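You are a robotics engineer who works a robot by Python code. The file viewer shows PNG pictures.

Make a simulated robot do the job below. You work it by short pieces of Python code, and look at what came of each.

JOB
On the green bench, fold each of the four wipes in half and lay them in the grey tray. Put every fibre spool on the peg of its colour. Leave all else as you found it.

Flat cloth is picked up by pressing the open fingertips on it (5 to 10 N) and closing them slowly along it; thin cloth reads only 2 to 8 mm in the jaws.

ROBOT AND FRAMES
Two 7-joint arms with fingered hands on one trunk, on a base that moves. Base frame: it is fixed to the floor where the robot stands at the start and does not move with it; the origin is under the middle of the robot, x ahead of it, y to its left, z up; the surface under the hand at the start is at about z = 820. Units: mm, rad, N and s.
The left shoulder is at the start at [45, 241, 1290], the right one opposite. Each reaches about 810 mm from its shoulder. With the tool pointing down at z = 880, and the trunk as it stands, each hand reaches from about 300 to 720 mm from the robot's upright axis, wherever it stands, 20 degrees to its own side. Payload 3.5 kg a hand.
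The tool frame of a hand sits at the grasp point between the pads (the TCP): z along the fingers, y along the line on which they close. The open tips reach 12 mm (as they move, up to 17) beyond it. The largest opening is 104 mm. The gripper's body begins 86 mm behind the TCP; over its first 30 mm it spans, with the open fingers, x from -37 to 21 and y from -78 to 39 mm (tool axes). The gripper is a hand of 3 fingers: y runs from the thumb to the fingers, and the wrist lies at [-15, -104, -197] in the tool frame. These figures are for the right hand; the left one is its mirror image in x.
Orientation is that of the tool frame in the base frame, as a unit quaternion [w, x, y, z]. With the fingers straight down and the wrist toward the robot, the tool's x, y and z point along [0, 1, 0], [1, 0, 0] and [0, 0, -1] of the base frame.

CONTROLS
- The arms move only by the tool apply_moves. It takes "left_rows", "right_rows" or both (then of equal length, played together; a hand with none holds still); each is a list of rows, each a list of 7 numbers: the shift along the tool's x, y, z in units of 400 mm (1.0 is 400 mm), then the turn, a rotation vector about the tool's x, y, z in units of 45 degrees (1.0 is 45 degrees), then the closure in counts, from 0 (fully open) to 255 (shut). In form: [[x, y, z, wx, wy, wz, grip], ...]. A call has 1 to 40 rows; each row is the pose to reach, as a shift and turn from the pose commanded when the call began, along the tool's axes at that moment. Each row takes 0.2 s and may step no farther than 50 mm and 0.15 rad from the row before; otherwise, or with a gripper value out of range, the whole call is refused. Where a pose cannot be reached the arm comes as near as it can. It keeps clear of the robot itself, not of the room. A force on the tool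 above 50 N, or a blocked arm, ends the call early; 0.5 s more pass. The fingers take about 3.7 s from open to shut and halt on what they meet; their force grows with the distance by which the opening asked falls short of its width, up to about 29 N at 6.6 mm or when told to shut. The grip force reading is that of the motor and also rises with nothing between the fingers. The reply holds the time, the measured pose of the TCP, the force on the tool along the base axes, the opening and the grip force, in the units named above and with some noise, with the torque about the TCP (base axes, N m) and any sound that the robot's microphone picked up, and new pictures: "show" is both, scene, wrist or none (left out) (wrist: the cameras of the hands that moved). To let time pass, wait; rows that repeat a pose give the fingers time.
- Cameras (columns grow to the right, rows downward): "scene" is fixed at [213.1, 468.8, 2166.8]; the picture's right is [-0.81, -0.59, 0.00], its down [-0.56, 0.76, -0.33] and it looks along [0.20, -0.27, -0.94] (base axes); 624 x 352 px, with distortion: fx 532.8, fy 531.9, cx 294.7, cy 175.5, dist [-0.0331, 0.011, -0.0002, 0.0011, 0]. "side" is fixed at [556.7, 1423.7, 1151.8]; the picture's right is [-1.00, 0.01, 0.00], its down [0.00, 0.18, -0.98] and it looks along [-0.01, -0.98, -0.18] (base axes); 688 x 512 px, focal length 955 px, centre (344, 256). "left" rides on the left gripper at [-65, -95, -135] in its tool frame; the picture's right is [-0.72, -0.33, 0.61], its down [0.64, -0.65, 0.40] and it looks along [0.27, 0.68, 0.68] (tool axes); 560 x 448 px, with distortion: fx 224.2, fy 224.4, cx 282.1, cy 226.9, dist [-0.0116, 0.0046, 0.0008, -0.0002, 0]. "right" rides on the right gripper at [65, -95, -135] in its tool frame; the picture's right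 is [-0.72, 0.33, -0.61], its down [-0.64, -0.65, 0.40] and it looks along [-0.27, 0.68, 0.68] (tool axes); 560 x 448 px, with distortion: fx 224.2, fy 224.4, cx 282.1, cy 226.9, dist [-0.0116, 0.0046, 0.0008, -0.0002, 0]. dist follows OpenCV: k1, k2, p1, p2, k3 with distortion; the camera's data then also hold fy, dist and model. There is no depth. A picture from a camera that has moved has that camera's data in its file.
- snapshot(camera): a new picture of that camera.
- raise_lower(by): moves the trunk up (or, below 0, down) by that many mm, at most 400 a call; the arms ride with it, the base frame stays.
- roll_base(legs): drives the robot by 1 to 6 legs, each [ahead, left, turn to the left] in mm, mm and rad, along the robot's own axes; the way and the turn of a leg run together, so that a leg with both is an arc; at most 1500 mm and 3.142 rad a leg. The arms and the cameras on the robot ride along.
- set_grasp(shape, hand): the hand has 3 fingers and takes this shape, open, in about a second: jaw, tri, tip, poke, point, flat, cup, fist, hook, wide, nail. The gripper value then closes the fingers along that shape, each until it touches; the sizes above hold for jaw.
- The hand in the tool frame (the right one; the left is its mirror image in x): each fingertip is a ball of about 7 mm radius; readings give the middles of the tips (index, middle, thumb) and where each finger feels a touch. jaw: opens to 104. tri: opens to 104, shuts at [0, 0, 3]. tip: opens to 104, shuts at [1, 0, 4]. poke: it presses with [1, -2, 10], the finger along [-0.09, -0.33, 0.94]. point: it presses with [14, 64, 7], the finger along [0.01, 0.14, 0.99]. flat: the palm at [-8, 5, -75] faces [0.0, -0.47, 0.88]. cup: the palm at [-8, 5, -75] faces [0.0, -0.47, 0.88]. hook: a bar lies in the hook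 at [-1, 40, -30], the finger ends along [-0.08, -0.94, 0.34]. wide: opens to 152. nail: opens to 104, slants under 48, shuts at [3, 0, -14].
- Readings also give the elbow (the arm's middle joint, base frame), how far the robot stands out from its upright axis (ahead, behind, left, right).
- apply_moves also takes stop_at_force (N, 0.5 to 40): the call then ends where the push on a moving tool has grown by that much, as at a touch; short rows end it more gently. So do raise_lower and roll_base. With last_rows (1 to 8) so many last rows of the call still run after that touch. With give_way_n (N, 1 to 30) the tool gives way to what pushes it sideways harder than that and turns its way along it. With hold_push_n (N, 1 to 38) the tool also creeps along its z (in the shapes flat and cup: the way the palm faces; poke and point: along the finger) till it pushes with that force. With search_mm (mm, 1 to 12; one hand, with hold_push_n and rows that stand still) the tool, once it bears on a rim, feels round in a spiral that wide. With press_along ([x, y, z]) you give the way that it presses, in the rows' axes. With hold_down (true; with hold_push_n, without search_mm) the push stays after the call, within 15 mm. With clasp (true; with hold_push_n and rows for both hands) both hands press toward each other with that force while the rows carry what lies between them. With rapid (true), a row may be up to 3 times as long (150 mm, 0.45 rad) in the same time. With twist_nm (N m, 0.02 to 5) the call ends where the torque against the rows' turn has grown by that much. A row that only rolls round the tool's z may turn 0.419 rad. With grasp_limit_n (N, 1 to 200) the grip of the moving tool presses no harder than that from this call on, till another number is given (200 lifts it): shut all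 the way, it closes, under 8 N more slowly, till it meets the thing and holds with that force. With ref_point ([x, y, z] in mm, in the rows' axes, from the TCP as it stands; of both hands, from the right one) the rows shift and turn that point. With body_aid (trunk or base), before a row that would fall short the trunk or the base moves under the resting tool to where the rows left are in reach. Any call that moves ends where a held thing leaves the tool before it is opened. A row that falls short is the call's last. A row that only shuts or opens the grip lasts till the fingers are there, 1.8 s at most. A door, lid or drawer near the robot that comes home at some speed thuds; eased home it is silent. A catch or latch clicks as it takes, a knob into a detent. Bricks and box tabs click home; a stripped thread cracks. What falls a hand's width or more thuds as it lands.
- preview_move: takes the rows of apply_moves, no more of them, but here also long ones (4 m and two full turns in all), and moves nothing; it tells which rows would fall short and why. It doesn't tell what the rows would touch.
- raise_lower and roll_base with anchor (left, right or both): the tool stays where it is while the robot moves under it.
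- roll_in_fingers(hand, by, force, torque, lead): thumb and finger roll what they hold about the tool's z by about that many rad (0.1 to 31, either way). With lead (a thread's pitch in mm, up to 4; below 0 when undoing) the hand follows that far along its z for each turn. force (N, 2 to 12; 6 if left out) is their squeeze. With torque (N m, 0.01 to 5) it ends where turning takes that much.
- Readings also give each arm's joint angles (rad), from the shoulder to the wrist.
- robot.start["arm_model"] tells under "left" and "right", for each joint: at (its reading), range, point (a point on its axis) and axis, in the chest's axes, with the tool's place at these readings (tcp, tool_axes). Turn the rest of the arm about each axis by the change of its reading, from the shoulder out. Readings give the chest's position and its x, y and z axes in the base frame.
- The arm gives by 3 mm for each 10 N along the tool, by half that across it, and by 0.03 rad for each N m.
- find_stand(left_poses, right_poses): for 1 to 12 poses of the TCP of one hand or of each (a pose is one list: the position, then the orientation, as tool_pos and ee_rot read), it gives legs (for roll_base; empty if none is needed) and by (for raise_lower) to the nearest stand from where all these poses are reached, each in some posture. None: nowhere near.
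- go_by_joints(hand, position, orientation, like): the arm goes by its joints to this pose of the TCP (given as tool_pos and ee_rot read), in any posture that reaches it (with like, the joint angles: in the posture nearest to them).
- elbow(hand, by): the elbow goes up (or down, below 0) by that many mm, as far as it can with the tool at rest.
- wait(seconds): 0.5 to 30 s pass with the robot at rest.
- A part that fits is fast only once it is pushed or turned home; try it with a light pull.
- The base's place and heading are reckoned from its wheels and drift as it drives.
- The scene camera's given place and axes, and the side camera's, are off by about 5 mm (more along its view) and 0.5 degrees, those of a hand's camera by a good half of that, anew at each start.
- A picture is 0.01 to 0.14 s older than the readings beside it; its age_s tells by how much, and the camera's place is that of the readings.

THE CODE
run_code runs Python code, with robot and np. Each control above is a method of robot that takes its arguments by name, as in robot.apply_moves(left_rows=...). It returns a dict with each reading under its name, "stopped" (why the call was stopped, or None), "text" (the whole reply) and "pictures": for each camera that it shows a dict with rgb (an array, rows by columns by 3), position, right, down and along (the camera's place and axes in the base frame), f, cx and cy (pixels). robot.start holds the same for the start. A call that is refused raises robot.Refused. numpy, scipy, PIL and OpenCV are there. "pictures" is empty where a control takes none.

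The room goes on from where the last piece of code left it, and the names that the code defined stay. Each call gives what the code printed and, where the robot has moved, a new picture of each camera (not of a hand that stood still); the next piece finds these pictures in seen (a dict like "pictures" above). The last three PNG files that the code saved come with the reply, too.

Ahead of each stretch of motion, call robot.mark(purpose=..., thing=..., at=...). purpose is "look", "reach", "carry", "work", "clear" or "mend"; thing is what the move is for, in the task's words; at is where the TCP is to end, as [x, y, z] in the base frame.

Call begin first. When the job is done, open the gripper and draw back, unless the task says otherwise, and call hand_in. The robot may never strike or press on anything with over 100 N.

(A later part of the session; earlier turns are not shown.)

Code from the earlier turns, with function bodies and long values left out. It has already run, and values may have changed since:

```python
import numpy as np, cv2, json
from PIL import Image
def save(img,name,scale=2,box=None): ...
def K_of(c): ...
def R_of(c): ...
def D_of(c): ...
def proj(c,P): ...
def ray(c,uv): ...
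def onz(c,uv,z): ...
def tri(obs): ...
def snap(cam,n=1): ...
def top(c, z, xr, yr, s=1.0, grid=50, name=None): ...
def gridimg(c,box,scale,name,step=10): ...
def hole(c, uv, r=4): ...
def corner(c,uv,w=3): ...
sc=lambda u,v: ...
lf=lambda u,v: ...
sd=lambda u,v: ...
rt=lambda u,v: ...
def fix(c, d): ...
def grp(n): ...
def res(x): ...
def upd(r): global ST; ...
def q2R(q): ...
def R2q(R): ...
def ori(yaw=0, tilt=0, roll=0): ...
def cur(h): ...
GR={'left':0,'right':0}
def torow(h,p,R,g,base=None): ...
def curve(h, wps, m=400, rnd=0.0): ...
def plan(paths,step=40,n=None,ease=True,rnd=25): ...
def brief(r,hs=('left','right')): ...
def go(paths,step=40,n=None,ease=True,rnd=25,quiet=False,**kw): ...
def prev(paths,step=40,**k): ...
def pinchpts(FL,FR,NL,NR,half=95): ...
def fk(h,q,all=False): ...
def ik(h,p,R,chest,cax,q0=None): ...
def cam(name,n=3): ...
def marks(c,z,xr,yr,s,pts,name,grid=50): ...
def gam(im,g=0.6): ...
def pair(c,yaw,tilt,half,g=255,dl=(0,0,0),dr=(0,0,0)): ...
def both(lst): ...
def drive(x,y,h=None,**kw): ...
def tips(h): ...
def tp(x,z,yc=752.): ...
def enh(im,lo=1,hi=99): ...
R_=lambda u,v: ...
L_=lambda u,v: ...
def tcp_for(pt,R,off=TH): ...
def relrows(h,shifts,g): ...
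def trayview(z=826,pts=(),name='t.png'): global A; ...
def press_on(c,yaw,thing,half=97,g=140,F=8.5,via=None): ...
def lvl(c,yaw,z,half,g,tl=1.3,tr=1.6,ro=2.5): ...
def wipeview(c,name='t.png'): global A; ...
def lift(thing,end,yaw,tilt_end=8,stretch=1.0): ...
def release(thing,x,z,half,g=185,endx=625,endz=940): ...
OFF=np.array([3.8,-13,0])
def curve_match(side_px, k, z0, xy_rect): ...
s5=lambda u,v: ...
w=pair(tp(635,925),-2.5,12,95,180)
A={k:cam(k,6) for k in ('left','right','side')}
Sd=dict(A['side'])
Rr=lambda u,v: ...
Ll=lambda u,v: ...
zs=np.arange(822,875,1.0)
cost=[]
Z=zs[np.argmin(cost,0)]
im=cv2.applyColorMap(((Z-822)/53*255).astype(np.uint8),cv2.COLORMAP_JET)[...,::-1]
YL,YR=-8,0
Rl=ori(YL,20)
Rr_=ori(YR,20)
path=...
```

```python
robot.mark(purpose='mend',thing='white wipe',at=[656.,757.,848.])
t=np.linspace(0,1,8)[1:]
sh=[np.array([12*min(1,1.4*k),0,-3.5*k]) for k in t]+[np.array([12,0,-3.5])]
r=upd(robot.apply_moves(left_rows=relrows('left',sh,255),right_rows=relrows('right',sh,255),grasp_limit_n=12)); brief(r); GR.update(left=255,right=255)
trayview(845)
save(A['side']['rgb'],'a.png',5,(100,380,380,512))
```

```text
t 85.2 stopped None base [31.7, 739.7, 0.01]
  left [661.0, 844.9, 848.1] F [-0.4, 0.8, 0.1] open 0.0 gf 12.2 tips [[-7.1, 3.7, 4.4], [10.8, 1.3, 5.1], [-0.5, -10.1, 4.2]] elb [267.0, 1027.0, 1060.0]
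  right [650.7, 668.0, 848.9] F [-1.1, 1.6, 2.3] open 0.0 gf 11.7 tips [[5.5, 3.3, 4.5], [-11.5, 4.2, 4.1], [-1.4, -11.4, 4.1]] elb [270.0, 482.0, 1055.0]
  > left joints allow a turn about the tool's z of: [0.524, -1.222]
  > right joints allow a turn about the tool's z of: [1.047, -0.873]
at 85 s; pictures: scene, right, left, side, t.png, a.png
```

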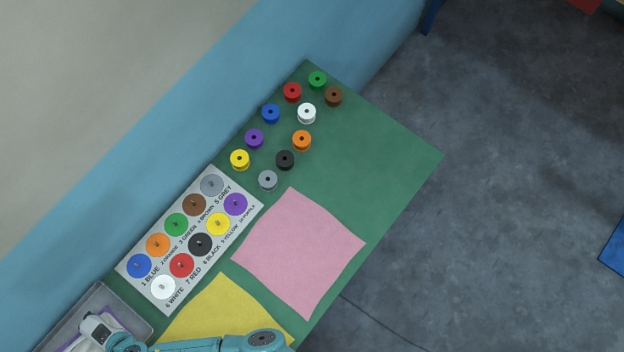

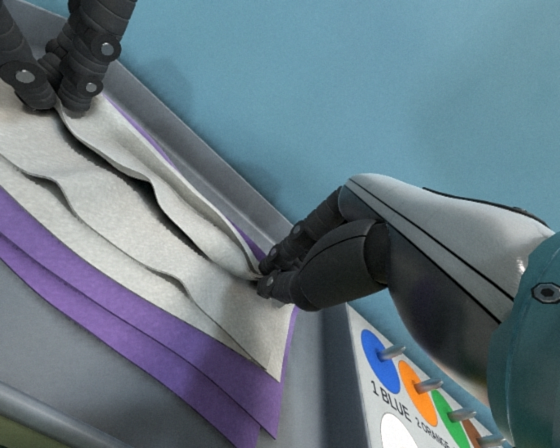

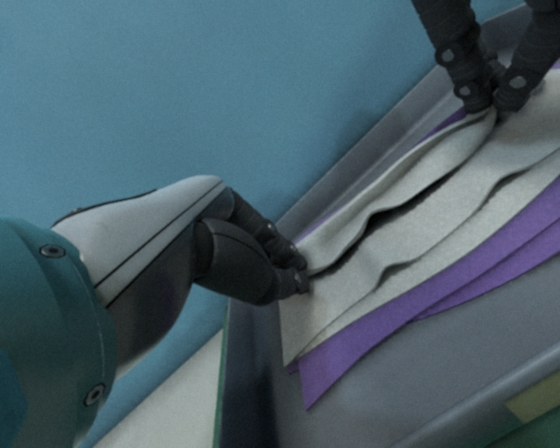

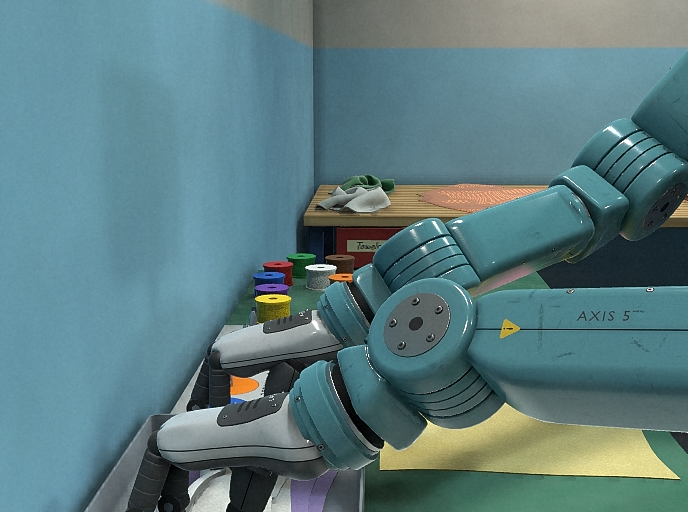

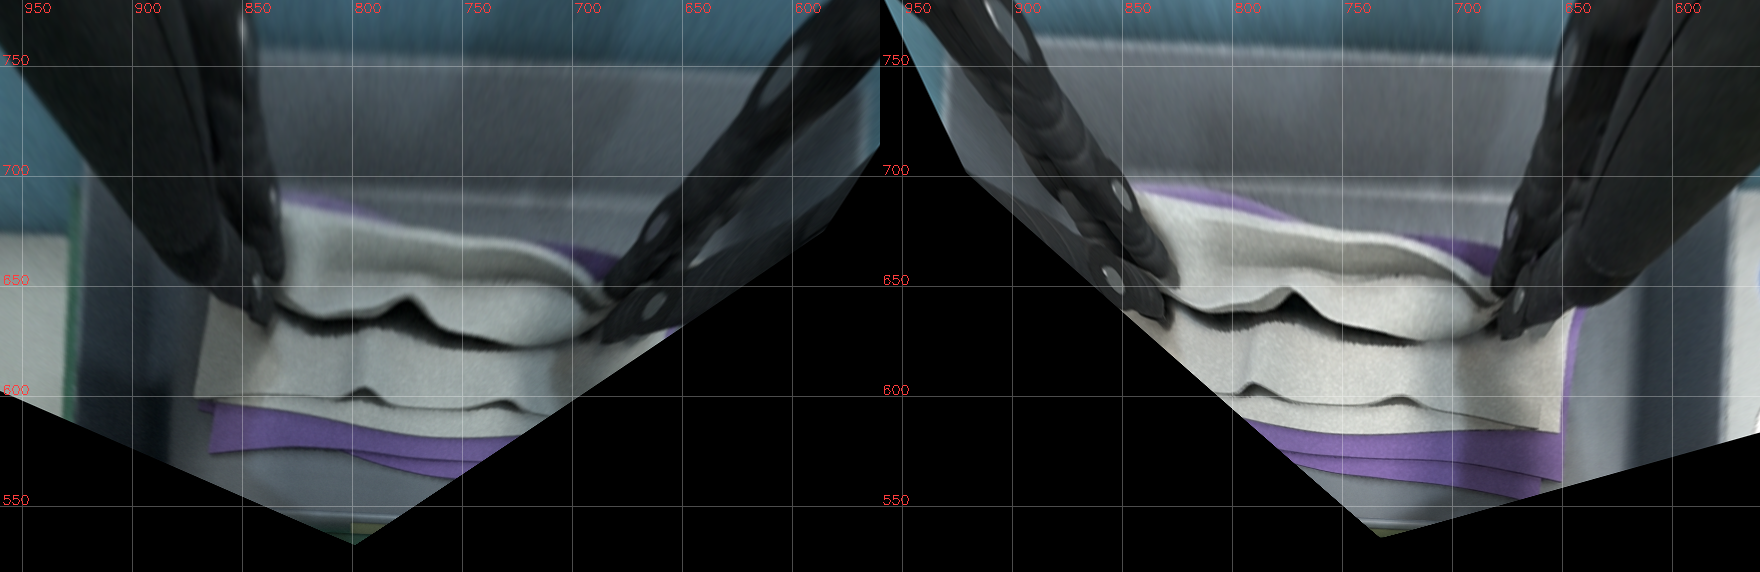

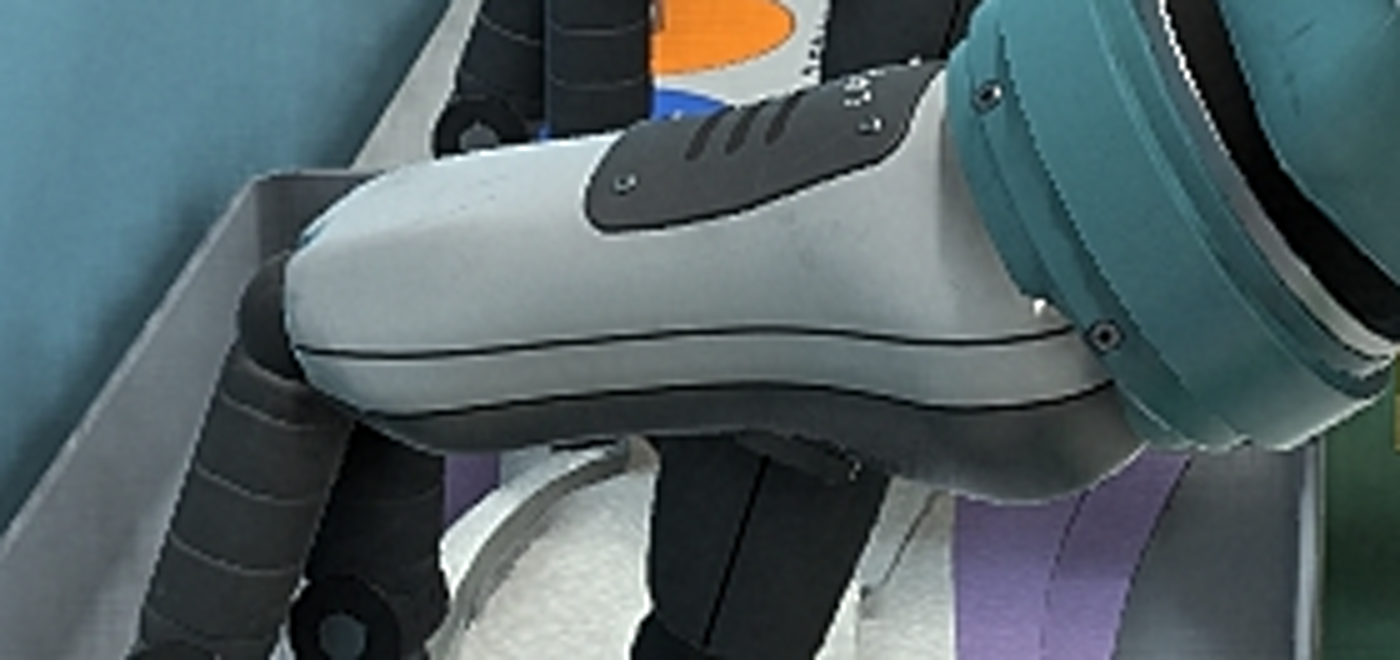

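```python
robot.mark(purpose='mend',thing='white wipe',at=[670.,757.,872.])
r=go({'left':[([664,847,862],ori(YL,20),255),([675,849,873],ori(YL,22),255)],'right':[([654,666,862],ori(YR,20),255),([665,663,873],ori(YR,22),255)]},step=9,rnd=6)
trayview(845)
save(A['side']['rgb'],'a.png',5,(100,380,380,512))
```

```text
t 87.0 stopped None base [31.7, 739.7, 0.01]
  left [675.1, 848.8, 873.0] F [-0.5, -1.3, -0.7] open 0.0 gf 11.9 tips [[-7.1, 3.7, 4.4], [10.8, 1.3, 5.1], [0.8, -10.4, 3.8]] elb [274.0, 1033.0, 1067.0]
  right [665.2, 662.9, 871.9] F [-0.3, 3.2, -0.9] open 0.0 gf 11.9 tips [[8.3, 0.3, 3.8], [-11.0, 2.6, 3.7], [-1.8, -8.5, 3.6]] elb [276.0, 478.0, 1060.0]
  > left joints allow a turn about the tool's z of: [0.524, -1.396]
  > right joints allow a turn about the tool's z of: [1.047, -0.873]
at 87 s; pictures: scene, right, left, side, t.png, a.png
```

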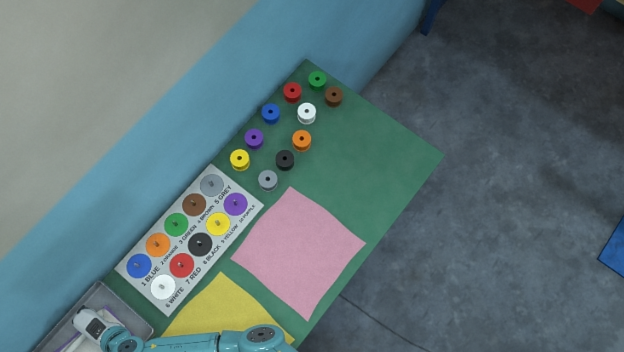

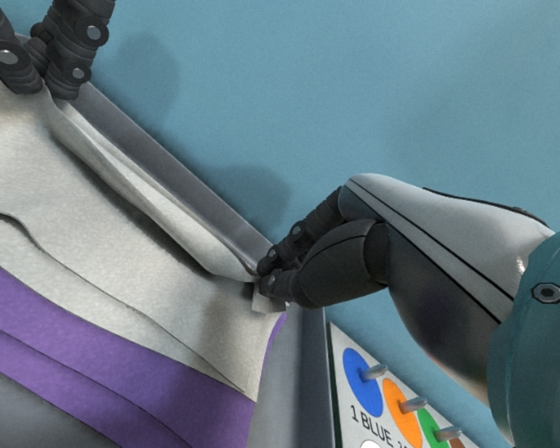

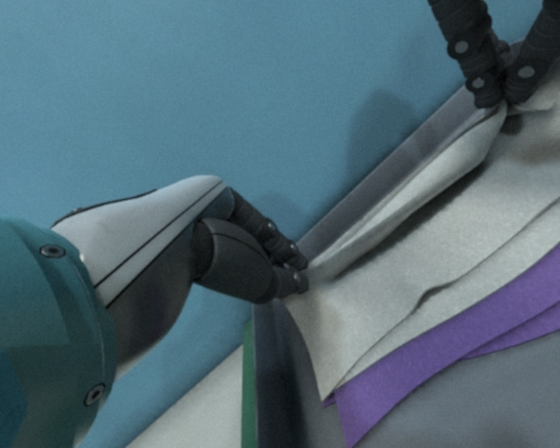

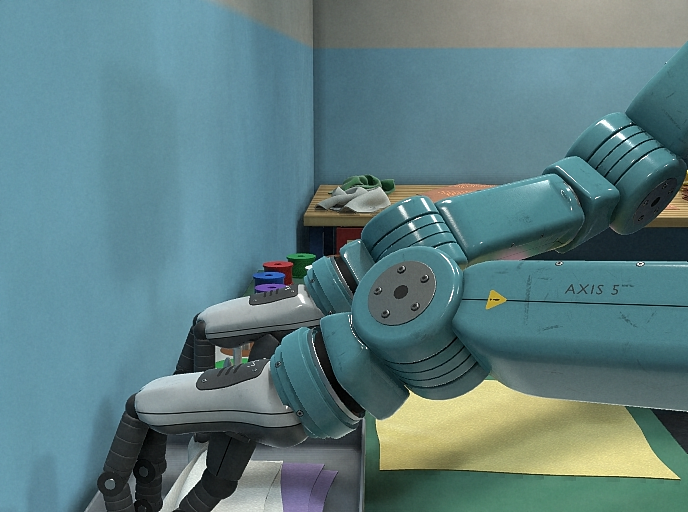

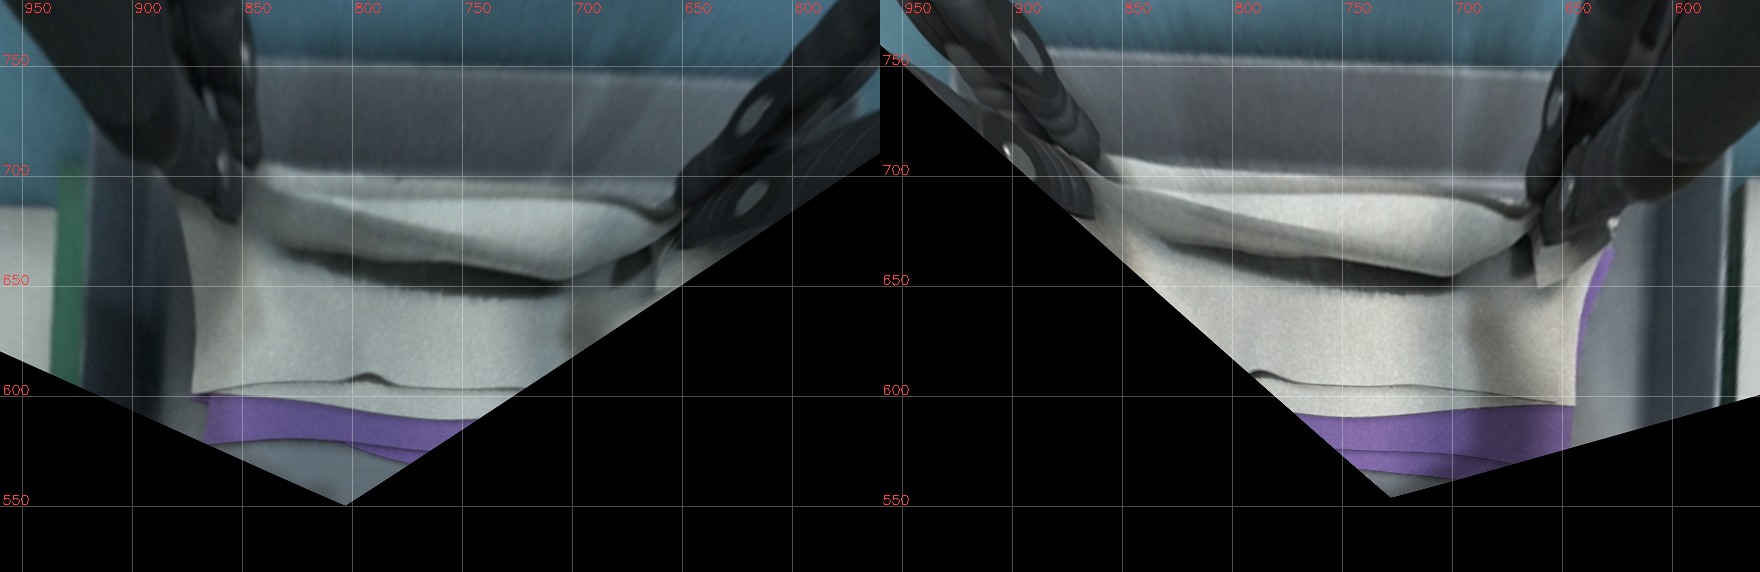

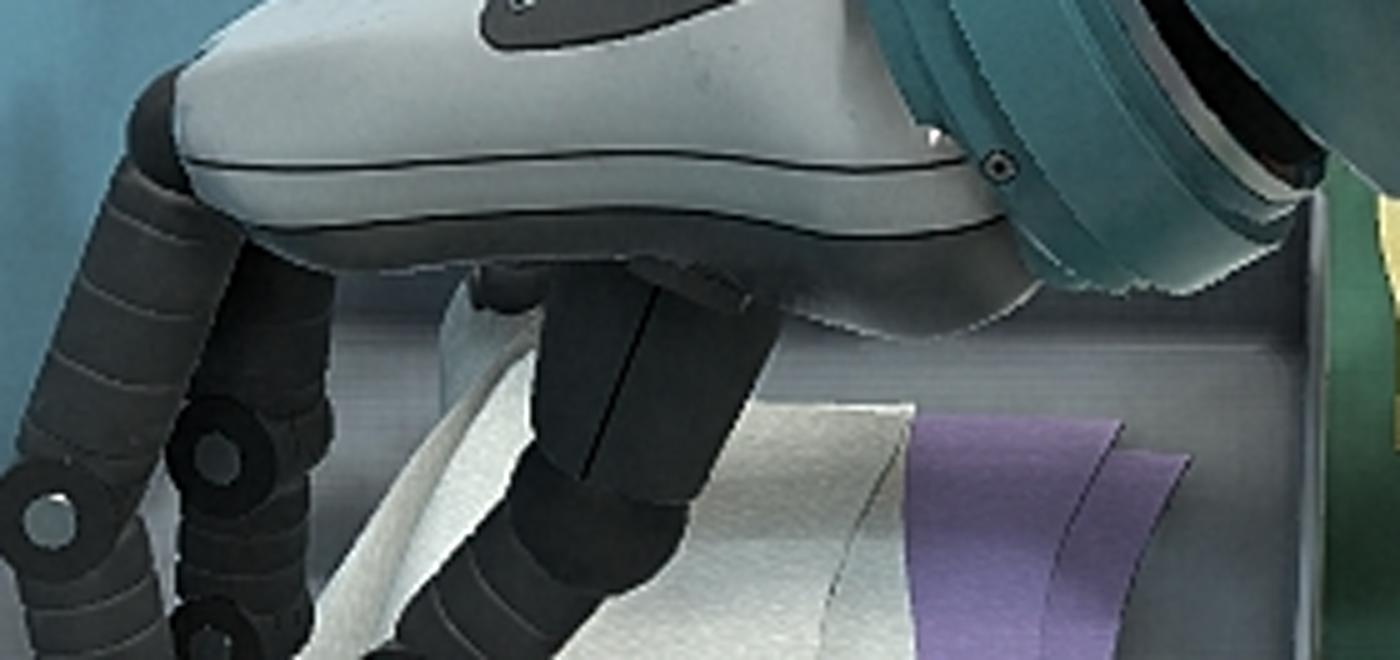

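```python
robot.mark(purpose='mend',thing='white wipe',at=[668.,668.,900.])
p0,R0=cur('right')
rows=[torow('right',p0+[0,2,0],R0,255),torow('right',p0+[0,2,0],R0,180)]+[torow('right',p0+[dx,3,dz],R0,180) for dx,dz in((2,6),(4,14),(4,22),(3,28))]
r=upd(robot.apply_moves(right_rows=rows)); brief(r); GR['right']=180
trayview(848)
A={k:cam(k,5) for k in ('left','right','side')}
save(enh(A['right']['rgb'][40:420,0:320]),'a.png',3.5)
save(enh(A['left']['rgb'][40:420,260:560]),'b.png',3.5)
```

```text
t 89.3 stopped None base [31.7, 739.7, 0.01]
  left [675.0, 848.8, 873.0] F [-0.2, 0.9, -0.8] open 0.0 gf 12.0 tips [[-7.3, 2.6, 3.6], [10.8, 1.3, 5.1], [1.4, -9.1, 4.0]] elb [274.0, 1032.0, 1068.0]
  right [668.5, 665.7, 900.2] F [0.3, 1.2, -0.4] open 30.0 gf 0.1 tips [[6.0, 22.0, 4.4], [-11.2, 22.8, 4.3], [-0.2, -23.2, 3.1]] elb [284.0, 472.0, 1069.0]
  > right joints allow a turn about the tool's z of: [1.222, -0.873]
at 89 s; pictures: scene, right, side, t.png, a.png, b.png
```

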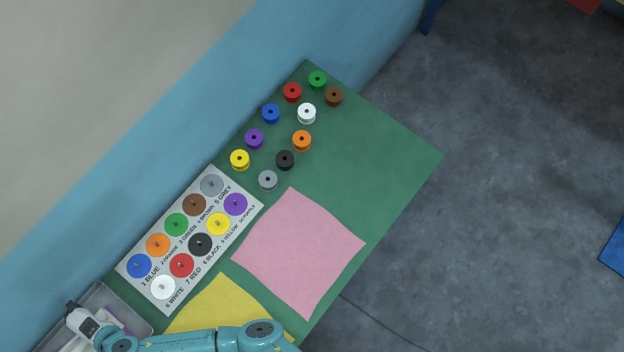

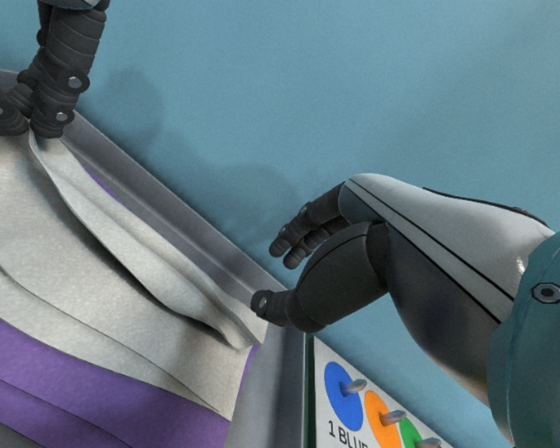

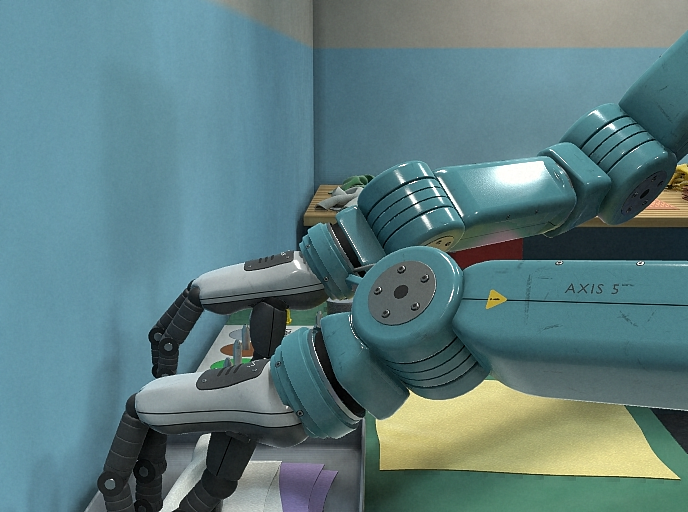

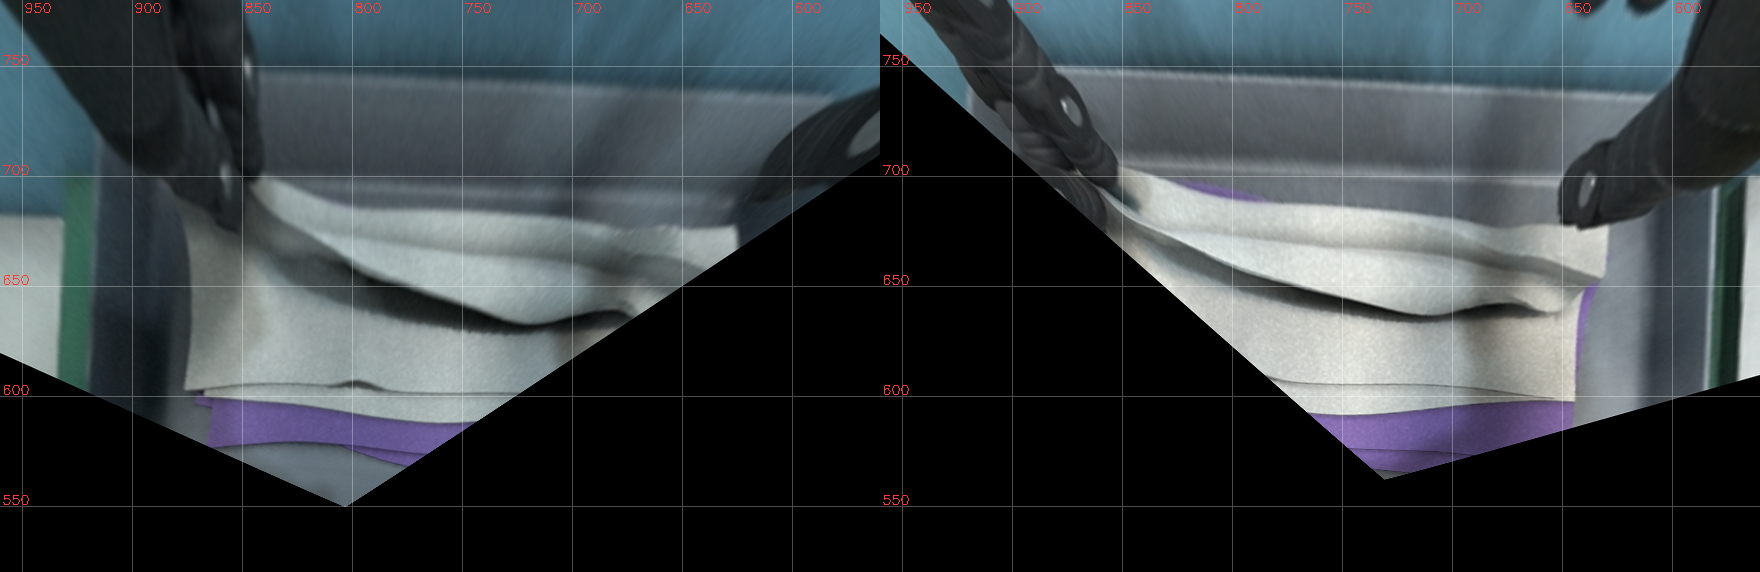

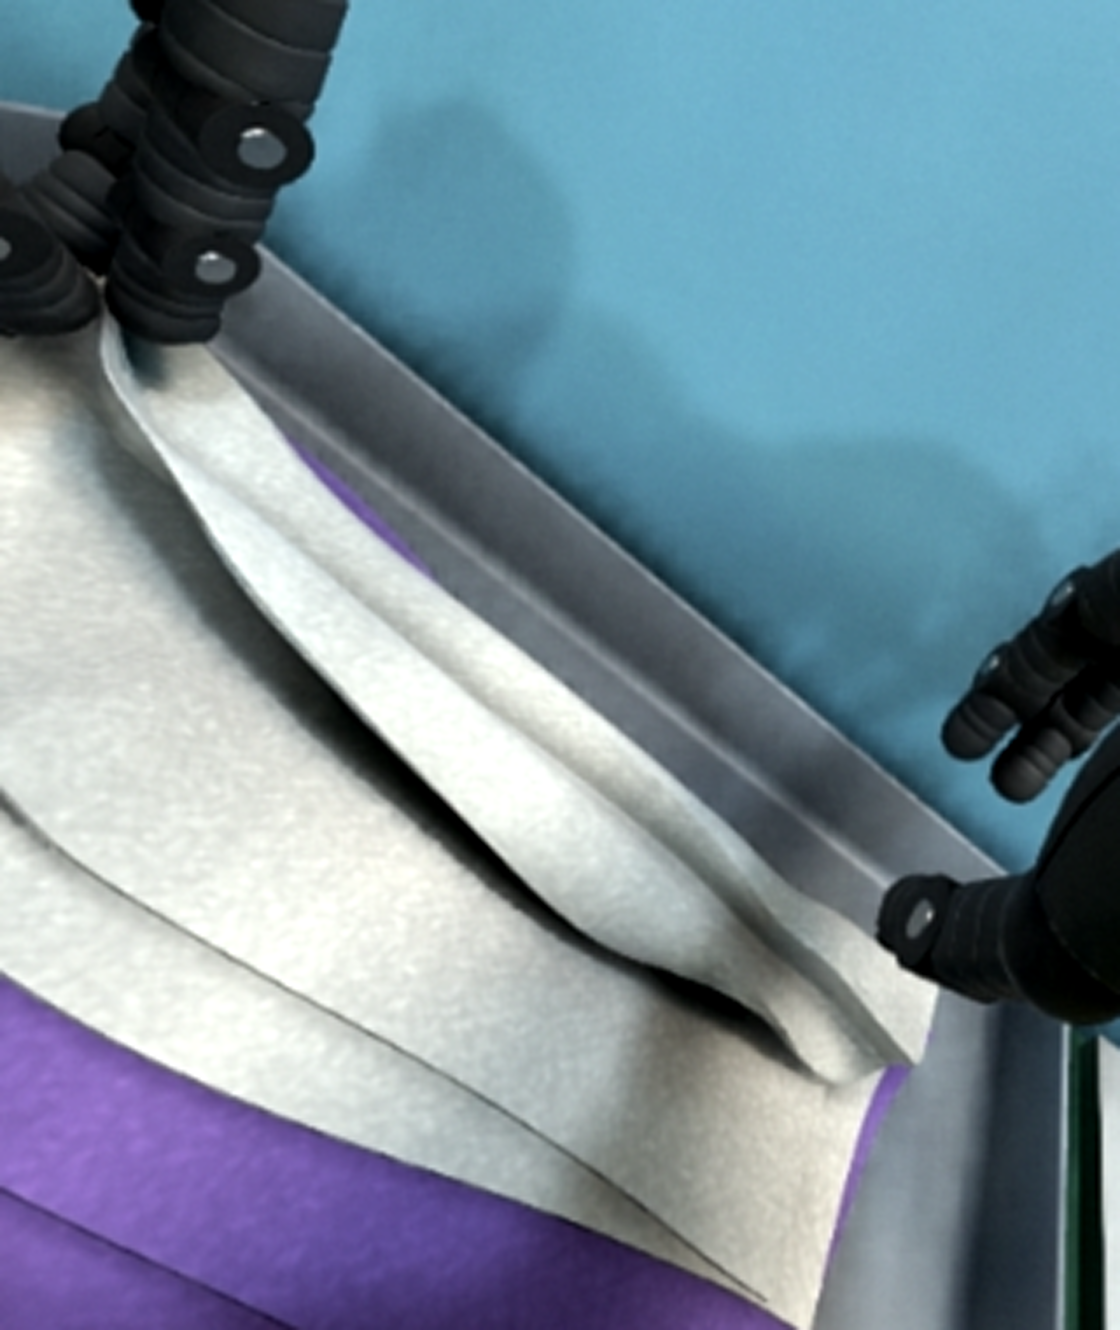

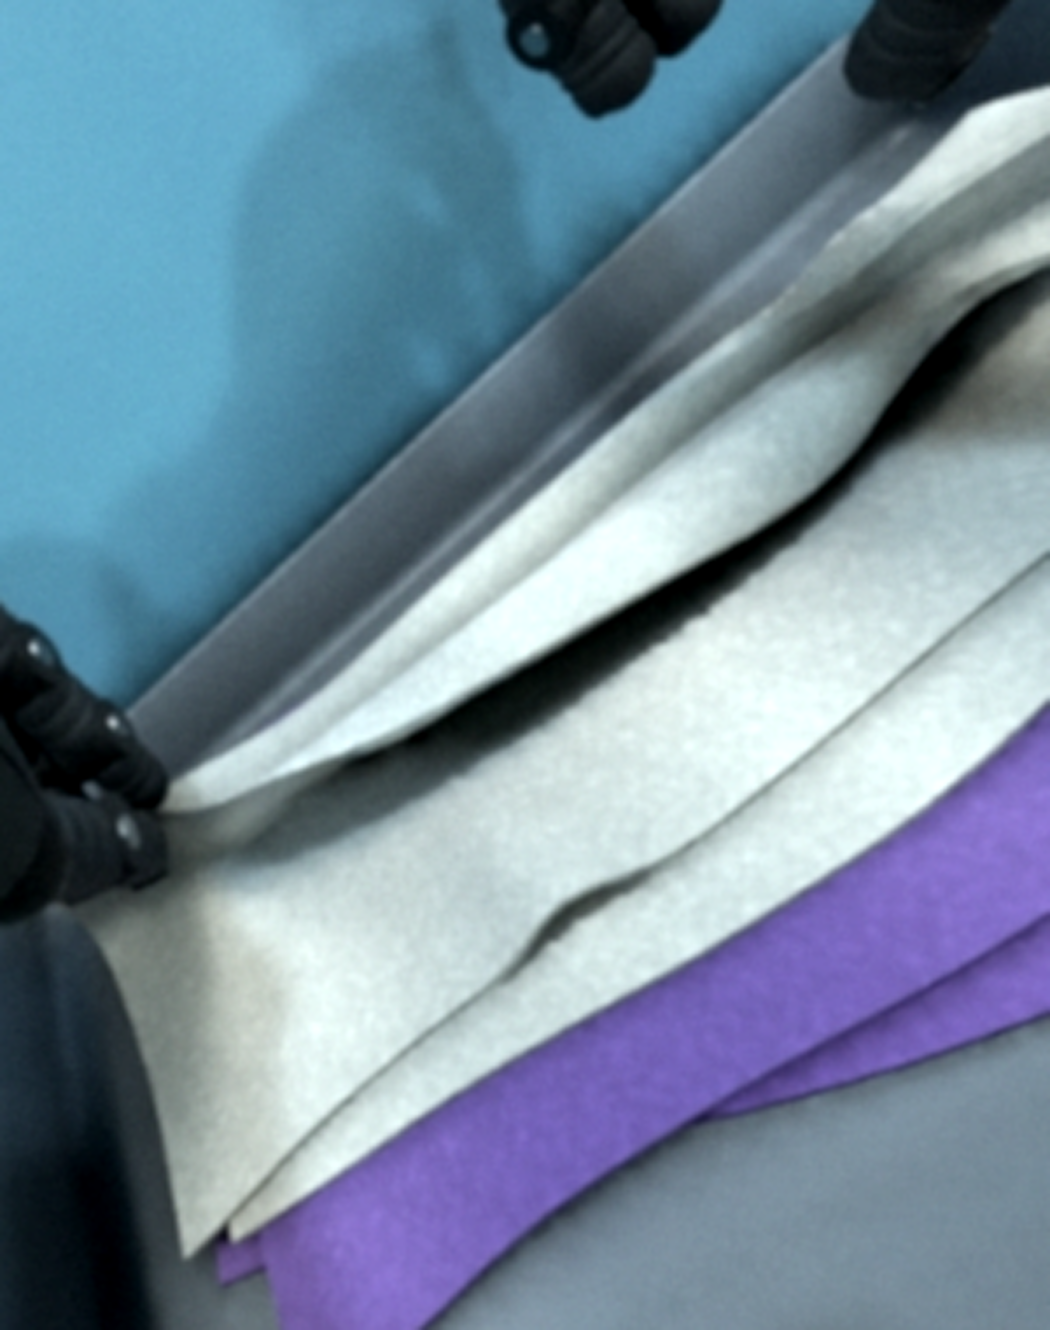

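```python
robot.mark(purpose='mend',thing='white wipe',at=[654.,681.,846.])
YR=3; Rr_=ori(YR,16)
r=go({'right':[([642,680,872],Rr_,205),([640,681,846],Rr_,205)]},step=18,rnd=8)
print(tips('right').round(1))
trayview(845,[tips('right')[2],tips('right')[0]])
save(enh(A['right']['rgb'][160:400,130:370]),'a.png',4)
```

```text
t 90.9 stopped None base [31.7, 739.7, 0.01]
  right [639.8, 680.5, 845.6] F [-0.2, 0.9, 2.1] open 19.4 gf 0.1 tips [[6.0, 16.8, 4.4], [-11.0, 17.1, 4.1], [0.6, -18.3, 2.9]] elb [273.0, 482.0, 1058.0]
  > right joints allow a turn about the tool's z of: [1.047, -0.698]
[[656.8 687.5 846.1]
 [657.9 670.5 846.5]
 [623.  680.1 837.7]]
at 91 s; pictures: scene, right, side, t.png, a.png
```

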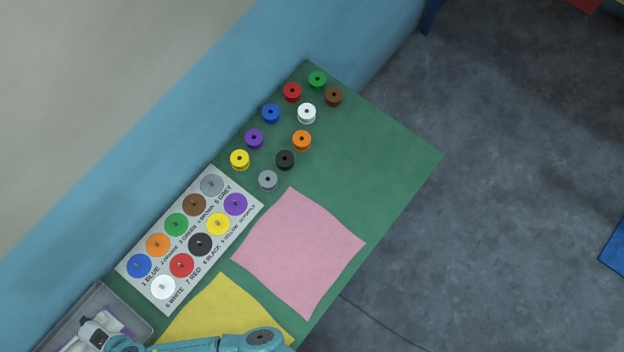

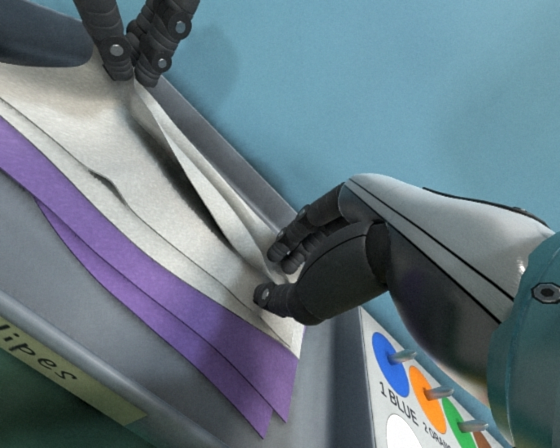

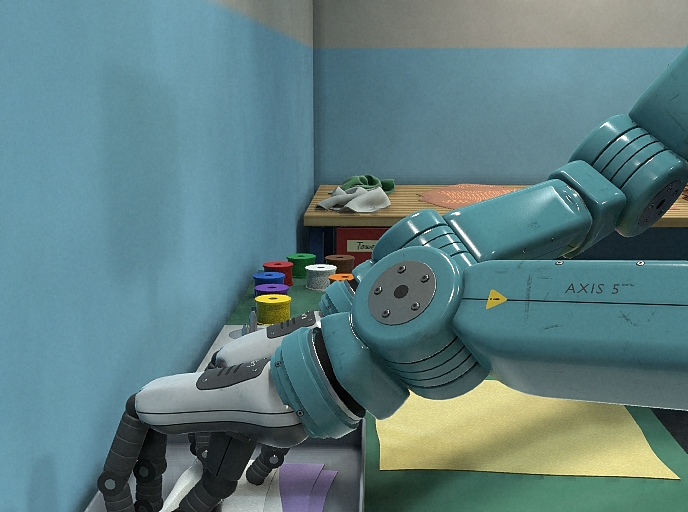

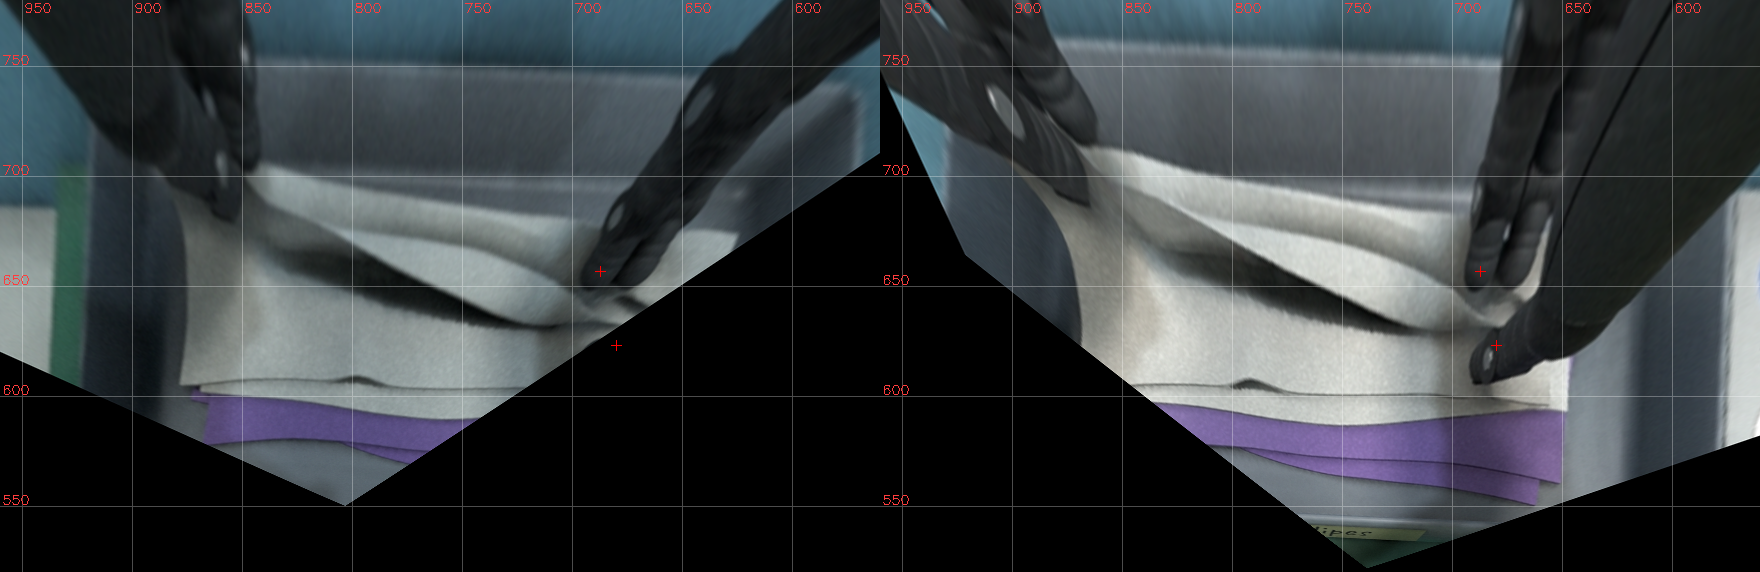

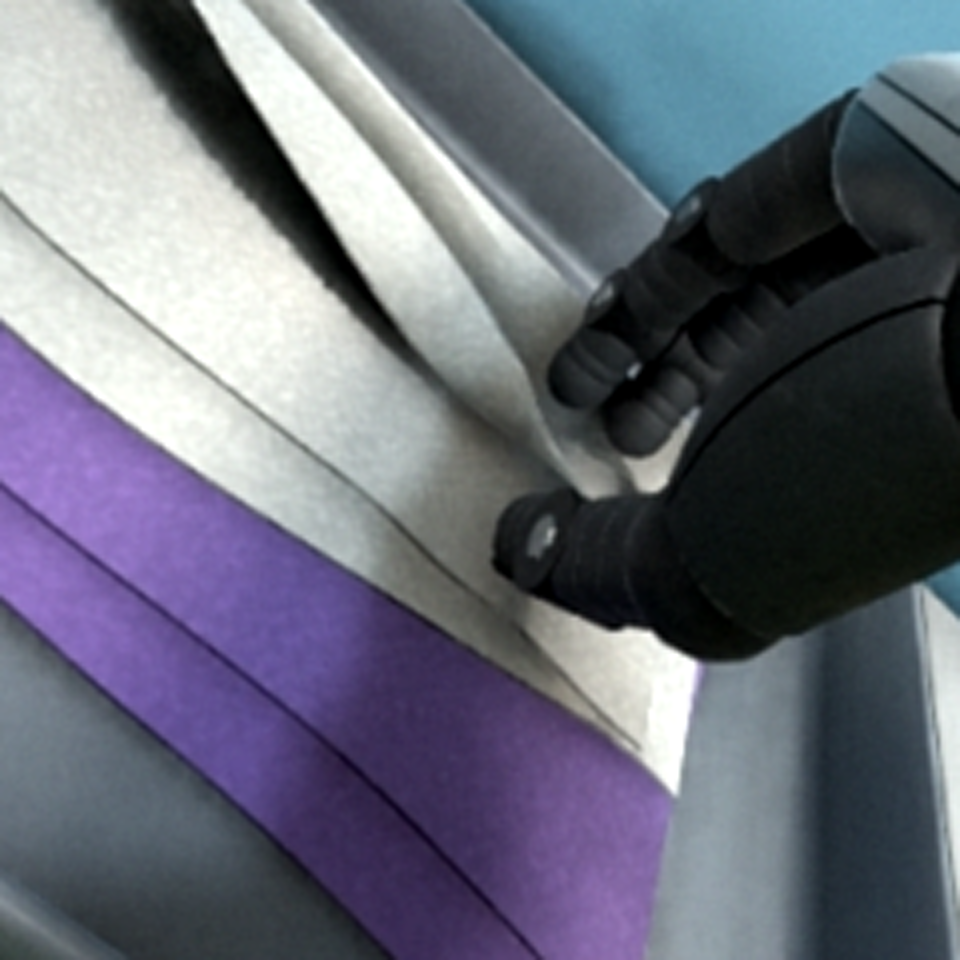

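```python
sh=[np.array(s) for s in [(2,0,0.5),(5,0,0.7),(7,0,0.7),(8,0,0.7),(8,0,0.7)]]
r=upd(robot.apply_moves(right_rows=relrows('right',sh,255),grasp_limit_n=10)); brief(r,['right']); GR['right']=255
robot.mark(purpose='mend',thing='white wipe',at=[667.,677.,873.])
r=go({'right':[([652,680,860],ori(YR,18),255),([667,678,873],ori(YR,22),255)]},step=10,rnd=6)
trayview(848)
A={k:cam(k,5) for k in ('left','right','side')}
save(enh(A['right']['rgb'][40:420,0:320]),'a.png',3)
save(enh(A['left']['rgb'][40:420,260:560]),'b.png',3)
```

```text
t 92.4 stopped None base [31.7, 739.7, 0.01]
  right [648.1, 680.7, 847.9] F [-0.9, 1.1, 2.7] open 0.0 gf 10.2 tips [[5.8, 3.2, 3.9], [-10.6, 1.0, 5.4], [0.1, -4.0, 4.2]] elb [279.0, 486.0, 1063.0]
  > right joints allow a turn about the tool's z of: [1.047, -0.698]
t 94.1 stopped None base [31.7, 739.7, 0.01]
  right [666.8, 677.6, 871.7] F [-0.6, 1.4, -0.4] open 0.0 gf 3.3 tips [[6.2, 4.5, 5.0], [-10.9, 2.5, 3.5], [-0.8, -5.2, 3.1]] elb [281.0, 484.0, 1065.0]
  > right joints allow a turn about the tool's z of: [1.047, -0.698]
at 95 s; pictures: scene, right, side, t.png, a.png, b.png
```

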